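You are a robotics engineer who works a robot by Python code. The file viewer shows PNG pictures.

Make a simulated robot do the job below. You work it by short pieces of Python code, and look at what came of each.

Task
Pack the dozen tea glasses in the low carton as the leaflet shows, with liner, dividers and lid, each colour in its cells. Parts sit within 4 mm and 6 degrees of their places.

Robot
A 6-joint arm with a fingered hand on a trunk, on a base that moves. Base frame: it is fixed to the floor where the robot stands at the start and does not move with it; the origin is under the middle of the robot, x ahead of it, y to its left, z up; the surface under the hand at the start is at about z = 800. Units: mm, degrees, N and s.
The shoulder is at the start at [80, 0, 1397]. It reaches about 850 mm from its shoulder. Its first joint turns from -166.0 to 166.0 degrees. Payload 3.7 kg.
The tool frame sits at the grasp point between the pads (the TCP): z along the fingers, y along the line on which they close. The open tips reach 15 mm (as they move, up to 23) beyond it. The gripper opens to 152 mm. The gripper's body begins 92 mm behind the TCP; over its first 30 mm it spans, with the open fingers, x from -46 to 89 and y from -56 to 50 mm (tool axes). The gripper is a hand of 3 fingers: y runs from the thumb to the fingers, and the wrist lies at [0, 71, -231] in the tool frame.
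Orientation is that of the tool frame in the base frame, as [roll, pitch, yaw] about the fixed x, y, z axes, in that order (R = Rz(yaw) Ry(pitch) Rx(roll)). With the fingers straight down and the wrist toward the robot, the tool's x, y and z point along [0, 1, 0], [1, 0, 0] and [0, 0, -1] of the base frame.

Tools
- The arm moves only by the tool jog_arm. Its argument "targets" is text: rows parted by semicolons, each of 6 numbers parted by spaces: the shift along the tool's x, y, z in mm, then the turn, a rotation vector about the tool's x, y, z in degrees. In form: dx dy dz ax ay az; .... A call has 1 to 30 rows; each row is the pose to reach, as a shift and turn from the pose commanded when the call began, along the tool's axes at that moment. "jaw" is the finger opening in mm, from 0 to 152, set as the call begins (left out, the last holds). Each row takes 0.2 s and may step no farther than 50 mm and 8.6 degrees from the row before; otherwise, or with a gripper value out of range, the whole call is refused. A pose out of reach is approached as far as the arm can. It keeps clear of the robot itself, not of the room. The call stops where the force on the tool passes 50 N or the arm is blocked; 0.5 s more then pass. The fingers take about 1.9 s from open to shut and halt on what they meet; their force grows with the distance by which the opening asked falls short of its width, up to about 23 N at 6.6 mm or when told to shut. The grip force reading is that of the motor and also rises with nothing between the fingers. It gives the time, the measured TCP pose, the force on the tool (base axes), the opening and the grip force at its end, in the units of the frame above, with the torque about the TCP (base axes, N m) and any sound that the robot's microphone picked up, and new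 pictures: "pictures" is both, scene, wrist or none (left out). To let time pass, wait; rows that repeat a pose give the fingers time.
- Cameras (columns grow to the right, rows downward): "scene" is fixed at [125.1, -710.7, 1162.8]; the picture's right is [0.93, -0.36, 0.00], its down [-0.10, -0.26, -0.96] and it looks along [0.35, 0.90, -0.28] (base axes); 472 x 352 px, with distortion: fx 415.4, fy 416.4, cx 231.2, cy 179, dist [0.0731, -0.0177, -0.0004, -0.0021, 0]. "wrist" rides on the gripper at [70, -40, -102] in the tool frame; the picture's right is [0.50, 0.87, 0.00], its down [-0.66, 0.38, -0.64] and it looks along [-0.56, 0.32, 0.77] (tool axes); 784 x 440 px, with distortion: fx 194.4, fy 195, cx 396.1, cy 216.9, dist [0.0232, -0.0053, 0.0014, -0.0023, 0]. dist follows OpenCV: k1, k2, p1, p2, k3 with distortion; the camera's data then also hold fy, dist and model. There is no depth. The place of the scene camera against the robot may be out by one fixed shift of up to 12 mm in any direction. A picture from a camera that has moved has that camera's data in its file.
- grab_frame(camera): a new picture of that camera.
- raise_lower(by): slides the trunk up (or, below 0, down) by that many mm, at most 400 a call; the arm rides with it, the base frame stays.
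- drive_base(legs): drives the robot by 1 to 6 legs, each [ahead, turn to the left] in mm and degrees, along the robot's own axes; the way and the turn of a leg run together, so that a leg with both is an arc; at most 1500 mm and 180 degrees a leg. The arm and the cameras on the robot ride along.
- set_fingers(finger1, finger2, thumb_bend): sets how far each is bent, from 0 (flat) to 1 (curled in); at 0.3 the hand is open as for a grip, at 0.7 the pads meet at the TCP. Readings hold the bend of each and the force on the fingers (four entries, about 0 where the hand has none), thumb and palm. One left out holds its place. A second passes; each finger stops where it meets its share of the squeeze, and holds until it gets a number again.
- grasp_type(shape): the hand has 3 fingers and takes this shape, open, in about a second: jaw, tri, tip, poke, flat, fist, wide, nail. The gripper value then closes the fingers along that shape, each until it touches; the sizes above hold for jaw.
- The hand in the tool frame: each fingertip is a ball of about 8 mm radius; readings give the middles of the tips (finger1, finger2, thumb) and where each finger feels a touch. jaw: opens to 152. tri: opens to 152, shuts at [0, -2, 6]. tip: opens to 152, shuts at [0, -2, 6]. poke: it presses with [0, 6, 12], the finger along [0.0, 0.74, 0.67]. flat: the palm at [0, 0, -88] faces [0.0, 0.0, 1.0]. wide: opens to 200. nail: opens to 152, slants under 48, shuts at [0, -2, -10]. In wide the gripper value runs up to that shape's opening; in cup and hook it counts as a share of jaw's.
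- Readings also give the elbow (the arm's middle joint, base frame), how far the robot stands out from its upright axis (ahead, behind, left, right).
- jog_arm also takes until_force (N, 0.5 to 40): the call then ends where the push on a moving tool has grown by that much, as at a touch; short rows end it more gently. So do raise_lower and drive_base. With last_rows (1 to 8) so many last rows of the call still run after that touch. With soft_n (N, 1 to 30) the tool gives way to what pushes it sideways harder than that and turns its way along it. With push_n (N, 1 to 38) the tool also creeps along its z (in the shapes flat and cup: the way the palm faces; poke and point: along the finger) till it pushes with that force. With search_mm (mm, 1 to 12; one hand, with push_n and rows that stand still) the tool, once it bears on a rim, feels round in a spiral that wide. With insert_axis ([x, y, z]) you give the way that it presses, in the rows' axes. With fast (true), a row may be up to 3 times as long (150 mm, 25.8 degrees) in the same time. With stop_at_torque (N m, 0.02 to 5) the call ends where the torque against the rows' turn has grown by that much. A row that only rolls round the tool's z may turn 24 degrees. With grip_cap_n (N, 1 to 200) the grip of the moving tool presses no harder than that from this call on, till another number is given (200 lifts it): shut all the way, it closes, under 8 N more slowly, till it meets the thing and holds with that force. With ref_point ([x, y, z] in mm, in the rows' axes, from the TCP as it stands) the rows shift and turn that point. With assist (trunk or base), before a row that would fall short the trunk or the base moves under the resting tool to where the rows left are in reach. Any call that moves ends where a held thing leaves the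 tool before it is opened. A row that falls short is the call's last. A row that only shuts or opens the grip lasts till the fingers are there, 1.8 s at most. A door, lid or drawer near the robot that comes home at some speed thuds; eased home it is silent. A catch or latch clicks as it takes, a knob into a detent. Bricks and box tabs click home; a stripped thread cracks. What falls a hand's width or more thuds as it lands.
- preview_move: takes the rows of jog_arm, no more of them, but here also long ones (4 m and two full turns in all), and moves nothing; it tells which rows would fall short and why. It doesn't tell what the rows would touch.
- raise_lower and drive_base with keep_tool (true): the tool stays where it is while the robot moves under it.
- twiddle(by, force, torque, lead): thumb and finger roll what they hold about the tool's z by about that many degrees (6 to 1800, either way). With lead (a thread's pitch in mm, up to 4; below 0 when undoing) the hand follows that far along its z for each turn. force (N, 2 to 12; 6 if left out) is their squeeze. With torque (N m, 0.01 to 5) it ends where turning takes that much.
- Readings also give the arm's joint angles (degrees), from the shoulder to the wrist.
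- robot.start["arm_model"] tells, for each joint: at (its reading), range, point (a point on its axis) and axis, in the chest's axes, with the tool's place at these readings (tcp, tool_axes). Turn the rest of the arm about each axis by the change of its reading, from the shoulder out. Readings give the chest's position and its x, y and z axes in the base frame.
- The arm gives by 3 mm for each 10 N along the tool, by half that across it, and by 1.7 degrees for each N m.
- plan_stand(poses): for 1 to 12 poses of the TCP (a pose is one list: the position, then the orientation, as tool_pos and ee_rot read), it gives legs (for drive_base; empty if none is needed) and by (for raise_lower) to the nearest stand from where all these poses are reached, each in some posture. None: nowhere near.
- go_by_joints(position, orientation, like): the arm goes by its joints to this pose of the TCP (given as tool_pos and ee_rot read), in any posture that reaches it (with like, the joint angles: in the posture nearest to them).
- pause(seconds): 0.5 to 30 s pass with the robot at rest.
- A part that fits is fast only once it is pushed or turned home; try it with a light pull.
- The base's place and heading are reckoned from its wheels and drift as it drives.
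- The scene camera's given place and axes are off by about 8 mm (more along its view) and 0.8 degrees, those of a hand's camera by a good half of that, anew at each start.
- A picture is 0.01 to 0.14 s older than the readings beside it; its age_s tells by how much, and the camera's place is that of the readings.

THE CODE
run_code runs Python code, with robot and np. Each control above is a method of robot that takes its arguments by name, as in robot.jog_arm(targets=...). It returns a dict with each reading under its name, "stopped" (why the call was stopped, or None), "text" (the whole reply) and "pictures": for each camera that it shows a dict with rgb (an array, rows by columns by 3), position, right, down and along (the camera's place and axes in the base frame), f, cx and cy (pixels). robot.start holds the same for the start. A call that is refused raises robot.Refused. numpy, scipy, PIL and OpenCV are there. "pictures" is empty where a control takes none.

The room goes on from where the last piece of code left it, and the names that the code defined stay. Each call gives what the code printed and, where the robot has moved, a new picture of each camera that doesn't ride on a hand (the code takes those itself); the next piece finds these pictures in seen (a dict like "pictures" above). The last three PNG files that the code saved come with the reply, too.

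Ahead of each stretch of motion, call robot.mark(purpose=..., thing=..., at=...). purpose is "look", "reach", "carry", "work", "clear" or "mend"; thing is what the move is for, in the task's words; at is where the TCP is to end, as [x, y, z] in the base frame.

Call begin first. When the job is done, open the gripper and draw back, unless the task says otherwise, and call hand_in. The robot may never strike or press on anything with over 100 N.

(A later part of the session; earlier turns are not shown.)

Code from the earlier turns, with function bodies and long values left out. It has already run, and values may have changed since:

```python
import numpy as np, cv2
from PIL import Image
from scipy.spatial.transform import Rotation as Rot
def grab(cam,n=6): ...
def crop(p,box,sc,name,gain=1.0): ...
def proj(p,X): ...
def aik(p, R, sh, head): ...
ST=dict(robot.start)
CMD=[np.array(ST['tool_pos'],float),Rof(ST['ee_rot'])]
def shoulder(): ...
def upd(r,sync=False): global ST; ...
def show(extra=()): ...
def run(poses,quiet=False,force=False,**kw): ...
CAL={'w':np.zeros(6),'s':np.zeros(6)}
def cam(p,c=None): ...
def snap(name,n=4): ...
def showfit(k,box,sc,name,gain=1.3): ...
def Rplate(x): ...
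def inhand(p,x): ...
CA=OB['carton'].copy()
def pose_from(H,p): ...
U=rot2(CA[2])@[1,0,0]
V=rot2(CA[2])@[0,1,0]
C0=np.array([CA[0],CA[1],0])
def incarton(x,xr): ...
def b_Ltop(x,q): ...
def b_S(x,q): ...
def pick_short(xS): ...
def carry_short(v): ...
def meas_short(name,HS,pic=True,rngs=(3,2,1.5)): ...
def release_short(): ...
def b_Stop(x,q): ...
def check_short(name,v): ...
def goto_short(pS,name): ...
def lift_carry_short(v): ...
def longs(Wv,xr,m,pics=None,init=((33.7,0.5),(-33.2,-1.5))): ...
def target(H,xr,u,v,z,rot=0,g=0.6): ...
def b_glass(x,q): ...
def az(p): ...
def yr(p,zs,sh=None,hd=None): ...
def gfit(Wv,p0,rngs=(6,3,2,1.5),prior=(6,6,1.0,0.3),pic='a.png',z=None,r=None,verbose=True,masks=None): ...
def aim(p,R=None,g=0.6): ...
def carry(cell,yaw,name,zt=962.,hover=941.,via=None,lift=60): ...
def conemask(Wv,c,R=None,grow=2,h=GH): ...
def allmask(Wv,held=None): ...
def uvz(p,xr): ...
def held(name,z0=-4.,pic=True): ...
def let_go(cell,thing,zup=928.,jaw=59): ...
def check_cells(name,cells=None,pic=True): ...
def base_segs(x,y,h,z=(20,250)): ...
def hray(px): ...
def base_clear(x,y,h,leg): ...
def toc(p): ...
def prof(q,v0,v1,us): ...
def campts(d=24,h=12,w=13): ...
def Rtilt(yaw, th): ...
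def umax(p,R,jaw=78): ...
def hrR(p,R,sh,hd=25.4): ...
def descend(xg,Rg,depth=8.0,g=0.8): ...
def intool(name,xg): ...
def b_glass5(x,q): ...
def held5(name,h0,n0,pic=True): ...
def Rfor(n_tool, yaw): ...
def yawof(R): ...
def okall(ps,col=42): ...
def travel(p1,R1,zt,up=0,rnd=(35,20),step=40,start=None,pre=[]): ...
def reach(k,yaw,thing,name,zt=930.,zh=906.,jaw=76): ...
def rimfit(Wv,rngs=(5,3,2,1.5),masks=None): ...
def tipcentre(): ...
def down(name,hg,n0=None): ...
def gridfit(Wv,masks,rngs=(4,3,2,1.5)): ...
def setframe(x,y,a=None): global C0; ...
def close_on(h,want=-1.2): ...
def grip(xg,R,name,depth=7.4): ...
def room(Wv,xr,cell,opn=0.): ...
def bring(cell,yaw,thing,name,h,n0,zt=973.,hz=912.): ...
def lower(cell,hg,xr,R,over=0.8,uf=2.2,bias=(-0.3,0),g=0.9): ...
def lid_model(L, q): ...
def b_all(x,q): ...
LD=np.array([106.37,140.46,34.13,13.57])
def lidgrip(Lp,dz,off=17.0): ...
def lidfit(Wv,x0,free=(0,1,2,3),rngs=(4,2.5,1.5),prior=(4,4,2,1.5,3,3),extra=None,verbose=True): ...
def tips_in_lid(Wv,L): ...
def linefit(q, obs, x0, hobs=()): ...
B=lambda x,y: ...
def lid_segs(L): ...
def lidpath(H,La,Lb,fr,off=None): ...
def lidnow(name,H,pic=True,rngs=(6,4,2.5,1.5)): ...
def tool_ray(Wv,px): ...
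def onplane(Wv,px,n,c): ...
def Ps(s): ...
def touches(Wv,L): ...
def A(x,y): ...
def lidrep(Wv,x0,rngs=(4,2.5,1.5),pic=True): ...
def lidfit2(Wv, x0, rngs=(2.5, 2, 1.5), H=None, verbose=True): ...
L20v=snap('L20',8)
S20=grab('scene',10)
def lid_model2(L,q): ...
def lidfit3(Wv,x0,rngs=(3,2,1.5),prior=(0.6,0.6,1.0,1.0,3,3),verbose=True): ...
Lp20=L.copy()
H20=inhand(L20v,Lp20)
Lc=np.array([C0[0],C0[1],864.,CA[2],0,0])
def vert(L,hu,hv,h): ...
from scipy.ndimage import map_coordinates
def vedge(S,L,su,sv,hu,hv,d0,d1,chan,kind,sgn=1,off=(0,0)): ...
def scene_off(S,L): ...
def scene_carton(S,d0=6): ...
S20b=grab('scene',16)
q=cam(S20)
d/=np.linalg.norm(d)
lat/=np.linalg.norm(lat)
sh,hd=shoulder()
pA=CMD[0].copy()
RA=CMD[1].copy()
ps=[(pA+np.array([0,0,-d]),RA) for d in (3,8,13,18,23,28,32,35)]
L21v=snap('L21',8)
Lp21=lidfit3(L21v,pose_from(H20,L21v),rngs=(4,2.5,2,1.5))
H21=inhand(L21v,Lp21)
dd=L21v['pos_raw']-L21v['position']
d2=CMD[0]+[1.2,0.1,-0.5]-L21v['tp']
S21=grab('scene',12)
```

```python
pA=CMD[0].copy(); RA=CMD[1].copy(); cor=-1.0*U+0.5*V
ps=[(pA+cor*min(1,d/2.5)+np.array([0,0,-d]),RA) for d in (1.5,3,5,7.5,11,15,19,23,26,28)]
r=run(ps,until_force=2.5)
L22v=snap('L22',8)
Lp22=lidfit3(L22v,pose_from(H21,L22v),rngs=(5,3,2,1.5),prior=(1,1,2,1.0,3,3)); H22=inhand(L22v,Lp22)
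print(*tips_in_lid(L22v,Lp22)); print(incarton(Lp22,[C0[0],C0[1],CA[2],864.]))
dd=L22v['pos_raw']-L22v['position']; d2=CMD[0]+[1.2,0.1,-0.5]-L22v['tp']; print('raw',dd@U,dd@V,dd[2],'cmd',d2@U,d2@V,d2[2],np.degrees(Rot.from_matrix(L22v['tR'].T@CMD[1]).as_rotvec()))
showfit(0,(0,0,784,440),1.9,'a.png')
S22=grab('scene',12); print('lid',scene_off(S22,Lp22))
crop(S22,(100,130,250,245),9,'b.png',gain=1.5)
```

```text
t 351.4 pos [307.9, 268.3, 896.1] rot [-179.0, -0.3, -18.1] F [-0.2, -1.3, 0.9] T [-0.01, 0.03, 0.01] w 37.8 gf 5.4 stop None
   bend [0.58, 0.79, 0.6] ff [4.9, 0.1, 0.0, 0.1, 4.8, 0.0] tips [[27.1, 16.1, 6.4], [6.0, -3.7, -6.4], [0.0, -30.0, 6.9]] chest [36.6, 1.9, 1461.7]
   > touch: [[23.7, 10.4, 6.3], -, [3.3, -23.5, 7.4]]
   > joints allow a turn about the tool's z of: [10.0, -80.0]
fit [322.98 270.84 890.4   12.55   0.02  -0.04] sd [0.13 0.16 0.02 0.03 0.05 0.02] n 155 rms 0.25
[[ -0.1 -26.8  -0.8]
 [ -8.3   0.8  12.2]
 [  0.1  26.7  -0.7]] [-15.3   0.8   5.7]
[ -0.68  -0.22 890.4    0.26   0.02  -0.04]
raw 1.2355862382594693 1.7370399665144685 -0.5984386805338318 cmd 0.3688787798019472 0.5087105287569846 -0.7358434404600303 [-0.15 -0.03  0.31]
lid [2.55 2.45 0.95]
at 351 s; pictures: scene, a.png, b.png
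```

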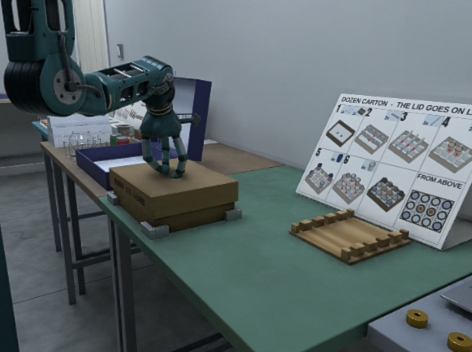

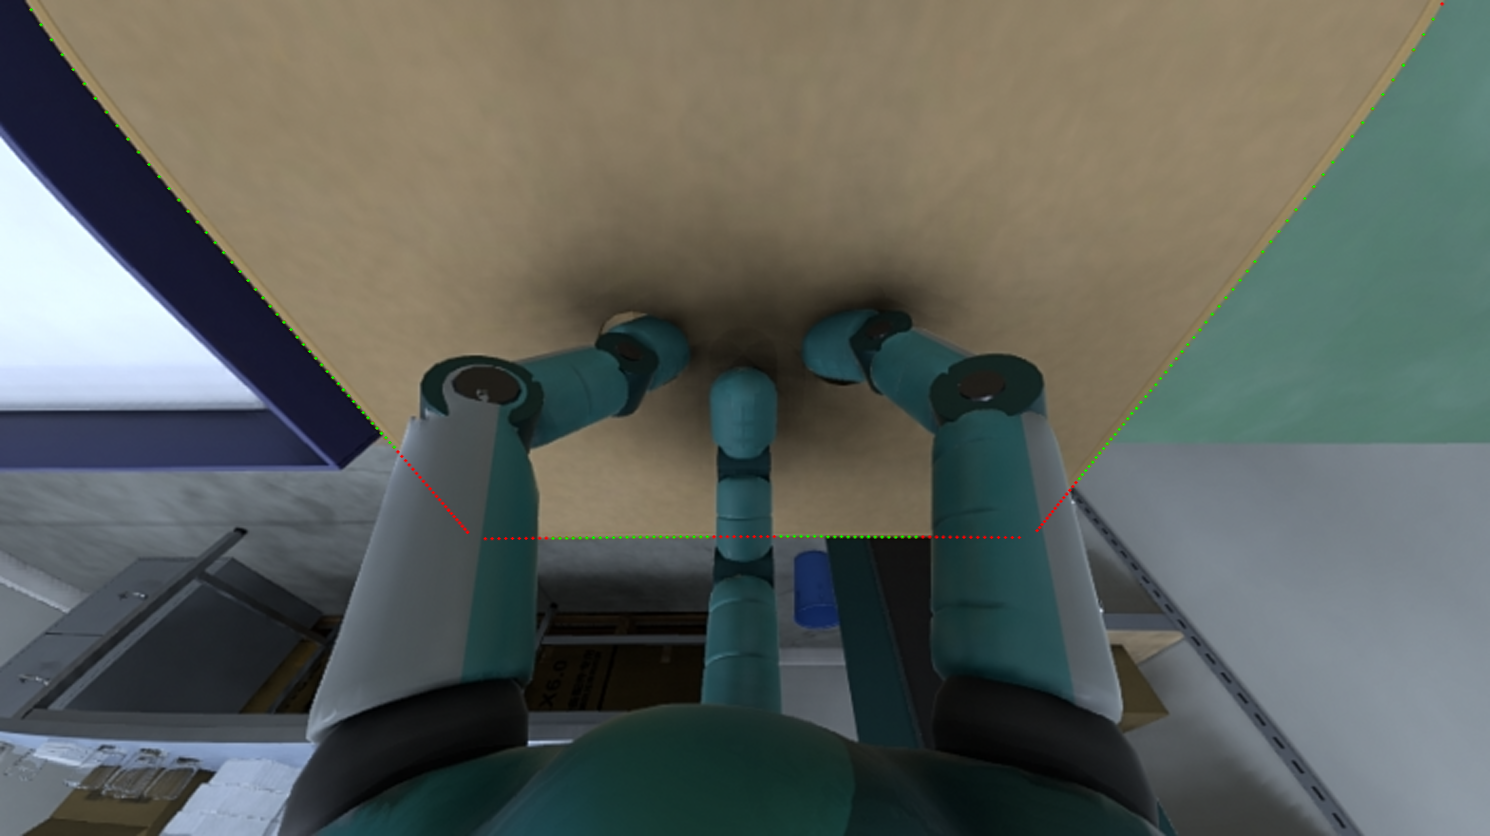

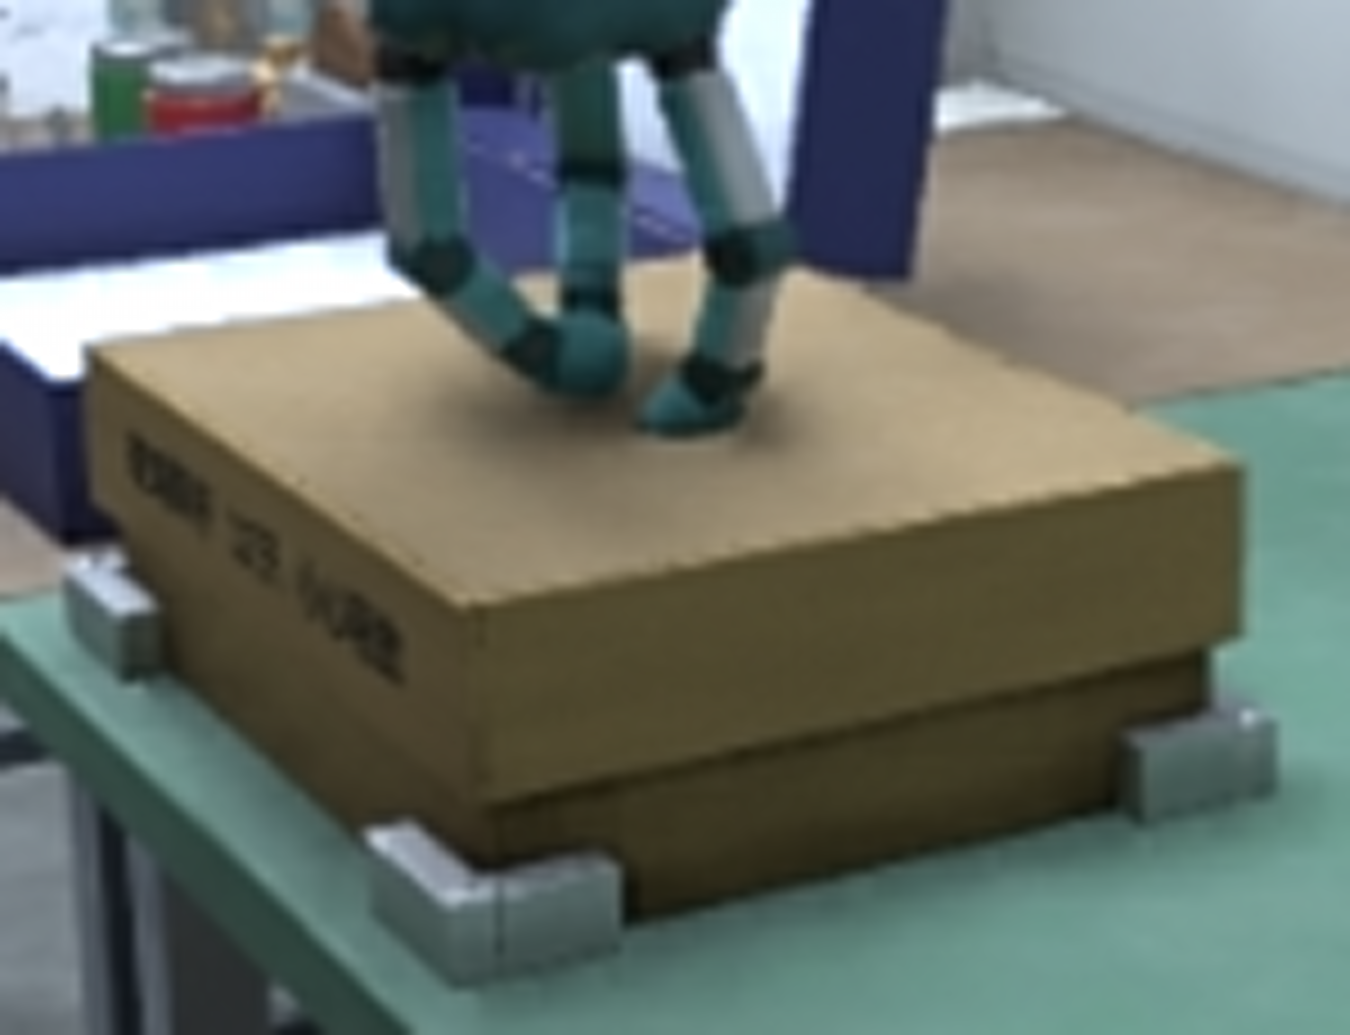

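```python
robot.mark(purpose='work',thing='lid',at=[round(float(x),1) for x in CMD[0]+[0,0,-2.5]])
r=robot.set_fingers(finger1=0.563,finger2=0.768,thumb_bend=0.569); upd(r); show()
L23v=snap('L23',4)
Lp23=lidfit3(L23v,pose_from(H22,L23v),rngs=(5,3,2,1.5),prior=(2,2,2,1.0,3,3)); H23=inhand(L23v,Lp23)
print(*tips_in_lid(L23v,Lp23)); print(incarton(Lp23,[C0[0],C0[1],CA[2],864.]))
showfit(0,(0,0,784,440),1.9,'a.png')
```

```text
t 352.6 pos [307.9, 268.4, 895.9] rot [-179.0, -0.4, -18.3] F [1.1, 0.0, 1.4] T [0.03, 0.0, 0.0] w 46.2 gf 1.5 stop None
   bend [0.56, 0.77, 0.56] ff [0.0, 1.8, 0.0, 0.1, 0.1, 0.1] tips [[30.2, 16.6, 6.1], [3.2, -1.8, -2.9], [0.5, -35.6, 5.8]] chest [36.6, 1.7, 1461.7]
   > mean force: [0.03, -0.11, 0.55]
   > touch: [-, [8.4, 0.7, 5.9], -]
fit [323.27 271.01 890.49  12.34  -0.05  -0.04] sd [0.14 0.15 0.02 0.04 0.05 0.03] n 148 rms 0.24
[[  2.  -28.9  -0.8]
 [-11.9   0.6   8.4]
 [  3.1  31.2   0.3]] [-15.6   0.7   5.4]
[ -0.37  -0.11 890.49   0.05  -0.05  -0.04]
at 353 s; pictures: scene, a.png
```

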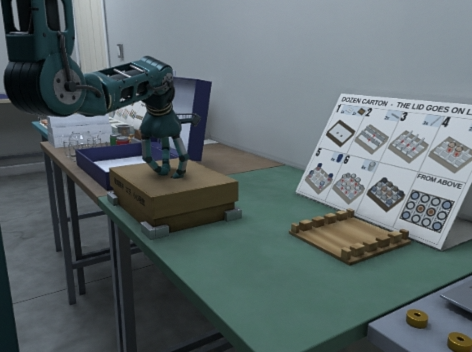

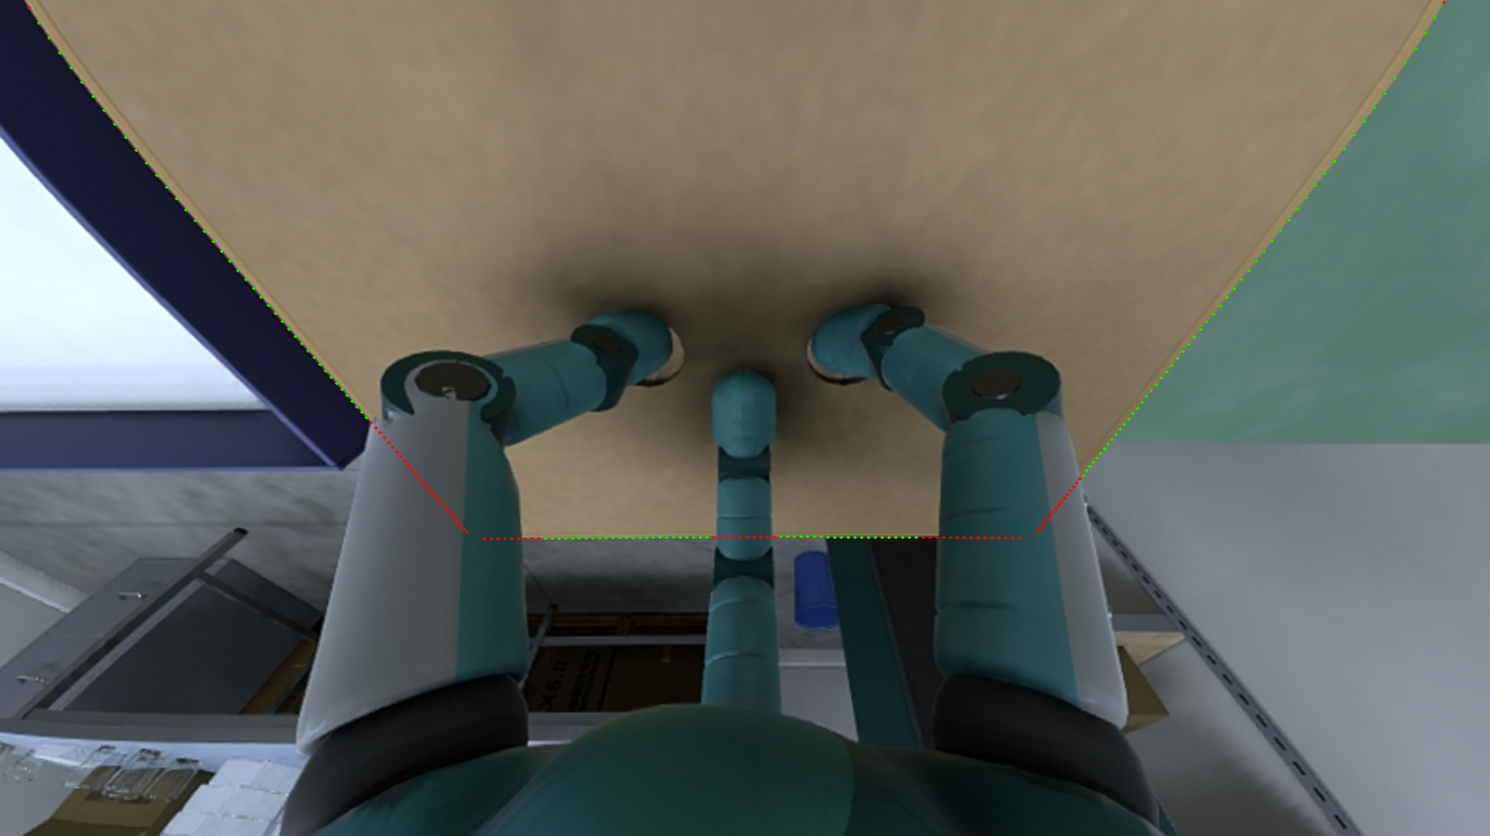

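```python
pA=CMD[0].copy(); RA=CMD[1].copy()
r=run([(pA+np.array([0,0,-d]),RA) for d in (1,2,3,3)],until_force=5)
L24v=snap('L24',4)
Lp24=lidfit3(L24v,Lp23,rngs=(5,3,2,1.5),prior=(2,2,2,1.0,3,3)); H24=inhand(L24v,Lp24)
print(*tips_in_lid(L24v,Lp24)); print(incarton(Lp24,[C0[0],C0[1],CA[2],864.]))
S24=grab('scene',12)
crop(S24,(100,130,250,245),9,'b.png',gain=1.5)
d=np.abs(S24['img']-S22['img']).mean(2); print('max change along lid edges',d[195:225,110:240].max(), d[175:185,215:240].max())
```

```text
t 354.0 pos [307.9, 268.3, 895.9] rot [-179.0, -0.4, -18.3] F [1.6, -0.2, 2.8] T [0.02, 0.0, 0.01] w 46.2 gf 1.1 stop stopped in row 4: the force on the tool changed by as much as was asked; the commanded pose now lies on the row's line, as far along as the tool got
   bend [0.56, 0.76, 0.56] ff [0.0, 2.5, 0.0, 0.0, 0.0, 0.0] tips [[30.2, 16.6, 6.1], [1.9, -1.1, -2.5], [0.5, -35.6, 5.8]] chest [36.5, 1.6, 1461.6]
   > touch: [-, [8.0, 0.2, 4.7], -]
   > joints allow a turn about the tool's z of: [10.0, -80.0]
   > stopped in row 4: the force on the tool changed by as much as was asked; the commanded pose now lies on the row's line, as far along as the tool got
fit [323.28 270.97 890.53  12.35  -0.02  -0.04] sd [0.14 0.15 0.02 0.04 0.05 0.03] n 148 rms 0.24
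[[  2.  -28.9  -0.8]
 [-13.4   0.6   7.9]
 [  3.1  31.1   0.2]] [-15.6   0.7   5.4]
[ -0.36  -0.16 890.53   0.06  -0.02  -0.04]
max change along lid edges 9.250001 7.9722238
at 354 s; pictures: scene, b.png
```

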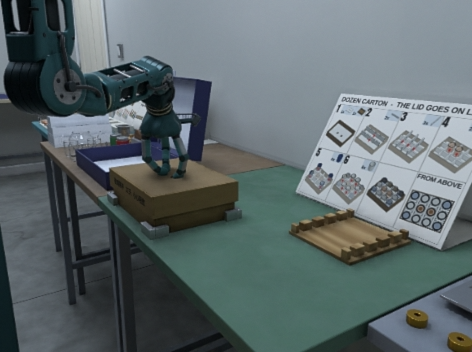

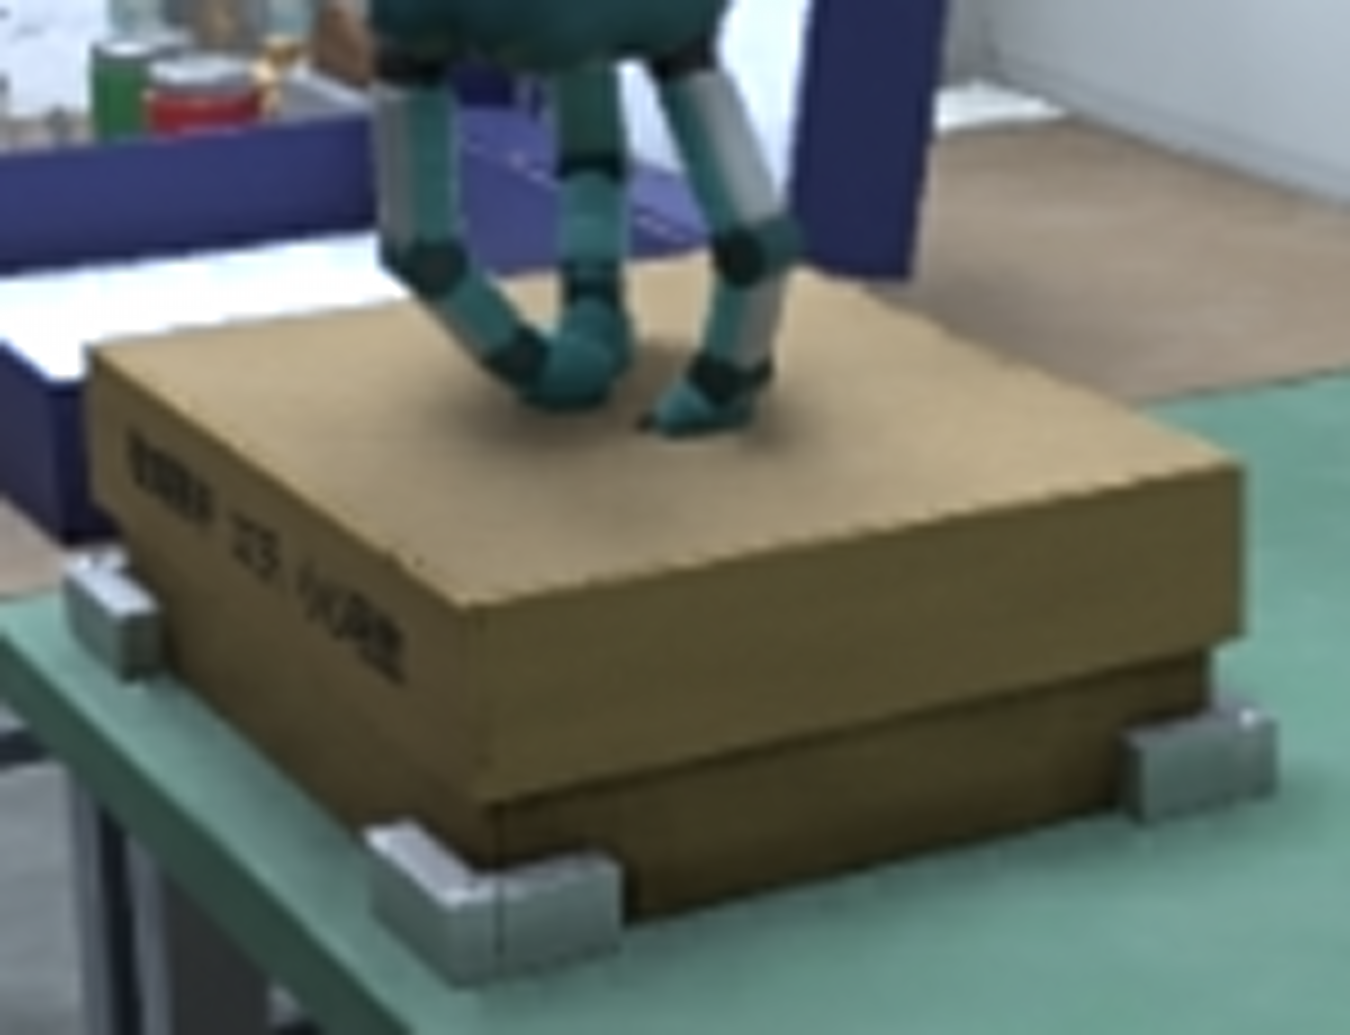

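```python
pA=CMD[0].copy(); RA=CMD[1].copy()
pend=pA+np.array([0,0,140.])
ps2=[(pA+np.array([0,0,d]),RA) for d in (42,58,78,98,116,129,137,140)]
print(okall(ps2))
robot.mark(purpose='clear',thing='lid',at=[round(float(x),1) for x in pend])
r=run([(pA+np.array([0,0,d]),RA) for d in (3,8,16,25,33)],quiet=True)
print(r['stopped'],r['tool_pos'],r['finger forces'],r['force'])
if r['stopped'] is None and max(r['finger forces'])<0.6:
    r=run(ps2,jaw=140)
L25v=snap('L25',8)
Lp25=lidfit3(L25v,Lp24,rngs=(4,3,2,1.5),prior=(3,3,2,1.0,3,3))
print(incarton(Lp25,[C0[0],C0[1],CA[2],864.]))
showfit(0,(0,0,784,440),1.9,'a.png')
S25=grab('scene',12); crop(S25,(0,0,472,352),3,'b.png',gain=1.2)
```

```text
(True, {'reach': 228.7, 'q6': 21.4, 'q7': 13.6, 'col': 99.1, 'q4': 12.9, 'rho': 237.8})
None [308.2, 269.5, 927.4] [0.0, 0.0, 0.0, 0.0, 0.0, 0.0] [-0.2, -0.3, -0.1]
t 357.4 pos [308.5, 269.9, 1034.7] rot [-179.0, -0.4, -18.3] F [0.4, -0.5, -0.5] T [0.0, 0.04, -0.03] w 139.3 gf 0.0 stop None
   bend [0.33, 0.33, 0.33] ff [0.0, 0.0, 0.1, 0.0, 0.0, 0.1] tips [[67.8, 39.2, 7.0], [-67.7, 39.7, 5.6], [0.5, -77.8, 6.8]] chest [36.6, 1.8, 1461.7]
   > joints allow a turn about the tool's z of: [10.0, -40.0]
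fit [324.72 272.02 890.19  12.39  -0.12  -0.  ] sd [0.11 0.12 0.06 0.03 0.08 0.06] n 207 rms 0.27
[  1.27   0.56 890.19   0.1   -0.12  -0.  ]
at 357 s; pictures: scene, a.png, b.png
```

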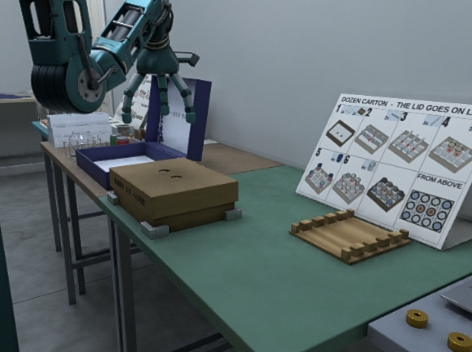

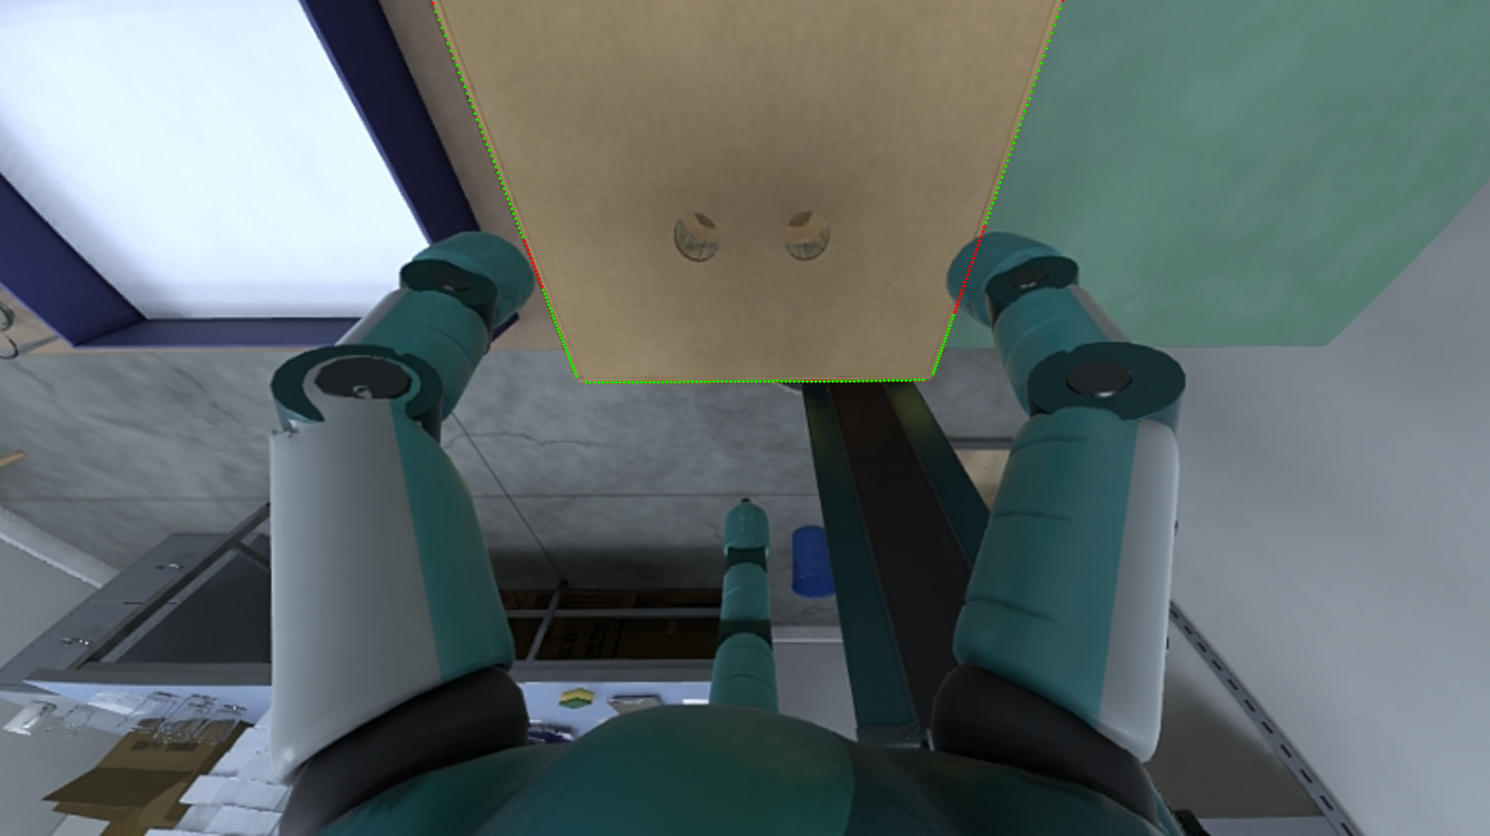

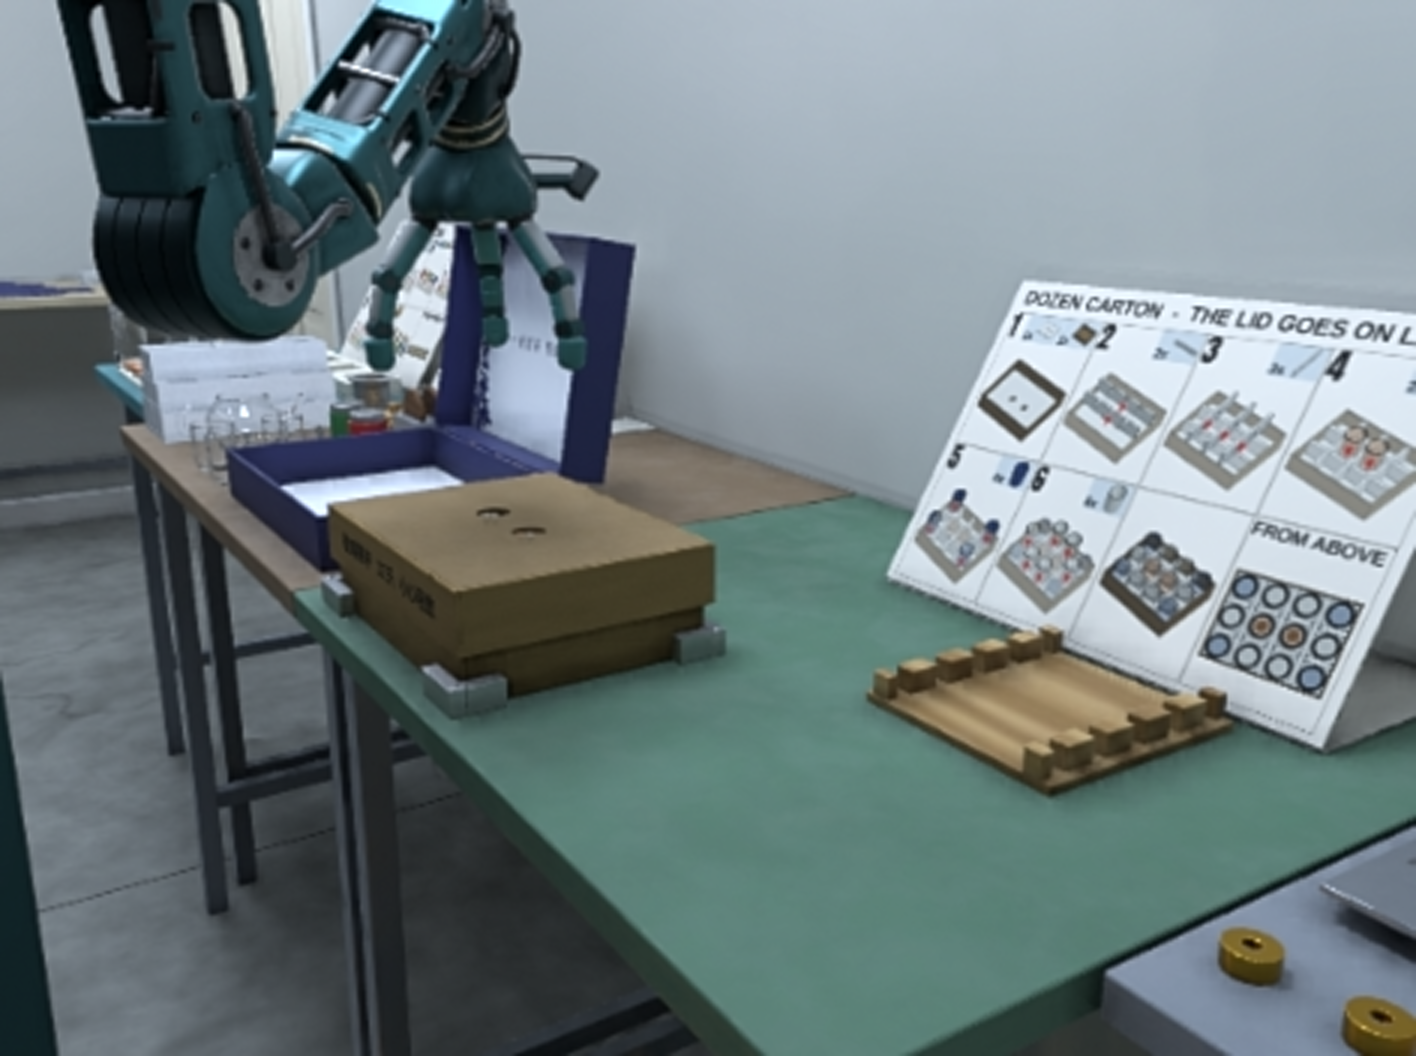

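```python
s0=robot.start['pictures']['scene']['rgb'].astype(np.float32); s1=S25['img']
g=s1.mean((0,1))/s0.mean((0,1))
d=np.abs(cv2.GaussianBlur(s0*g,(0,0),0.8)-cv2.GaussianBlur(s1,(0,0),0.8)).max(2)
top=np.hstack([s0,s1]); bot=np.hstack([np.repeat(np.clip(d*4,0,255)[...,None],3,2),0.5*(s0+s1)])
Image.fromarray(cv2.resize(np.clip(np.vstack([top,bot])*1.1,0,255).astype(np.uint8),None,fx=1.6,fy=1.6,interpolation=cv2.INTER_CUBIC)).save('a.png')
print('lid edges vs model',scene_off(S25,Lp24),'carton',scene_carton(S20))
```

```text
lid edges vs model [2.05 2.93 1.07] carton [1.31 1.03 0.05]
at 357 s; pictures: a.png
```

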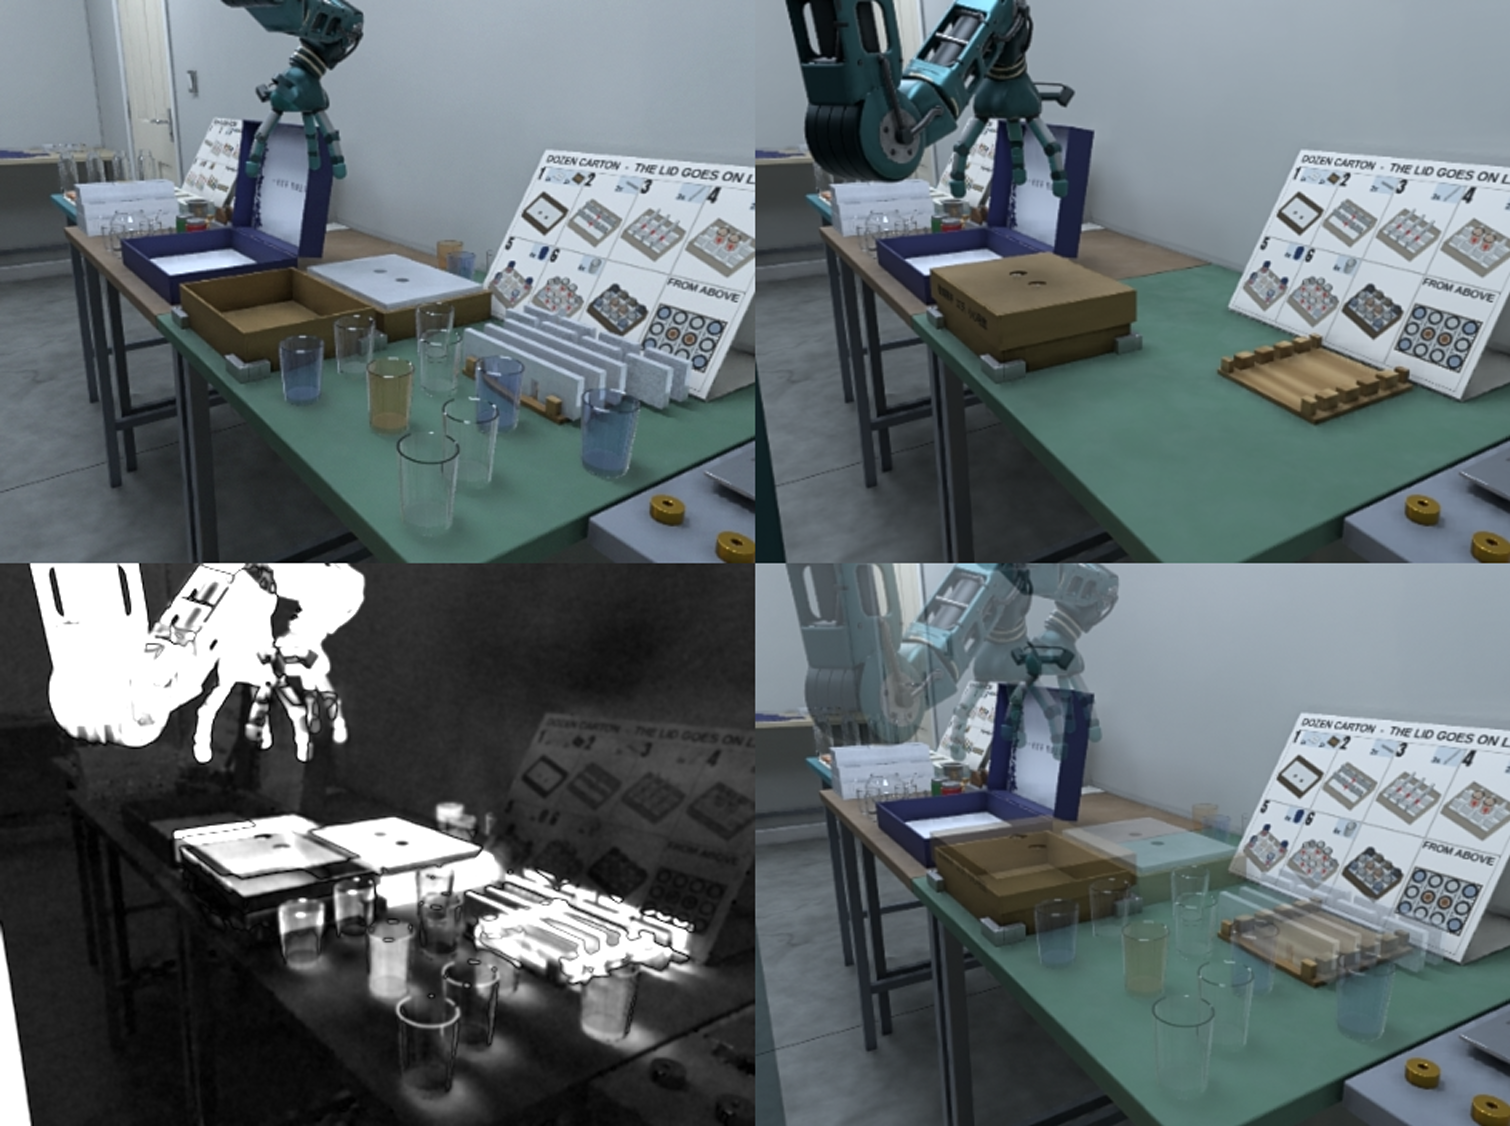

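Request:
hand_in()

```text
Handed in.
```

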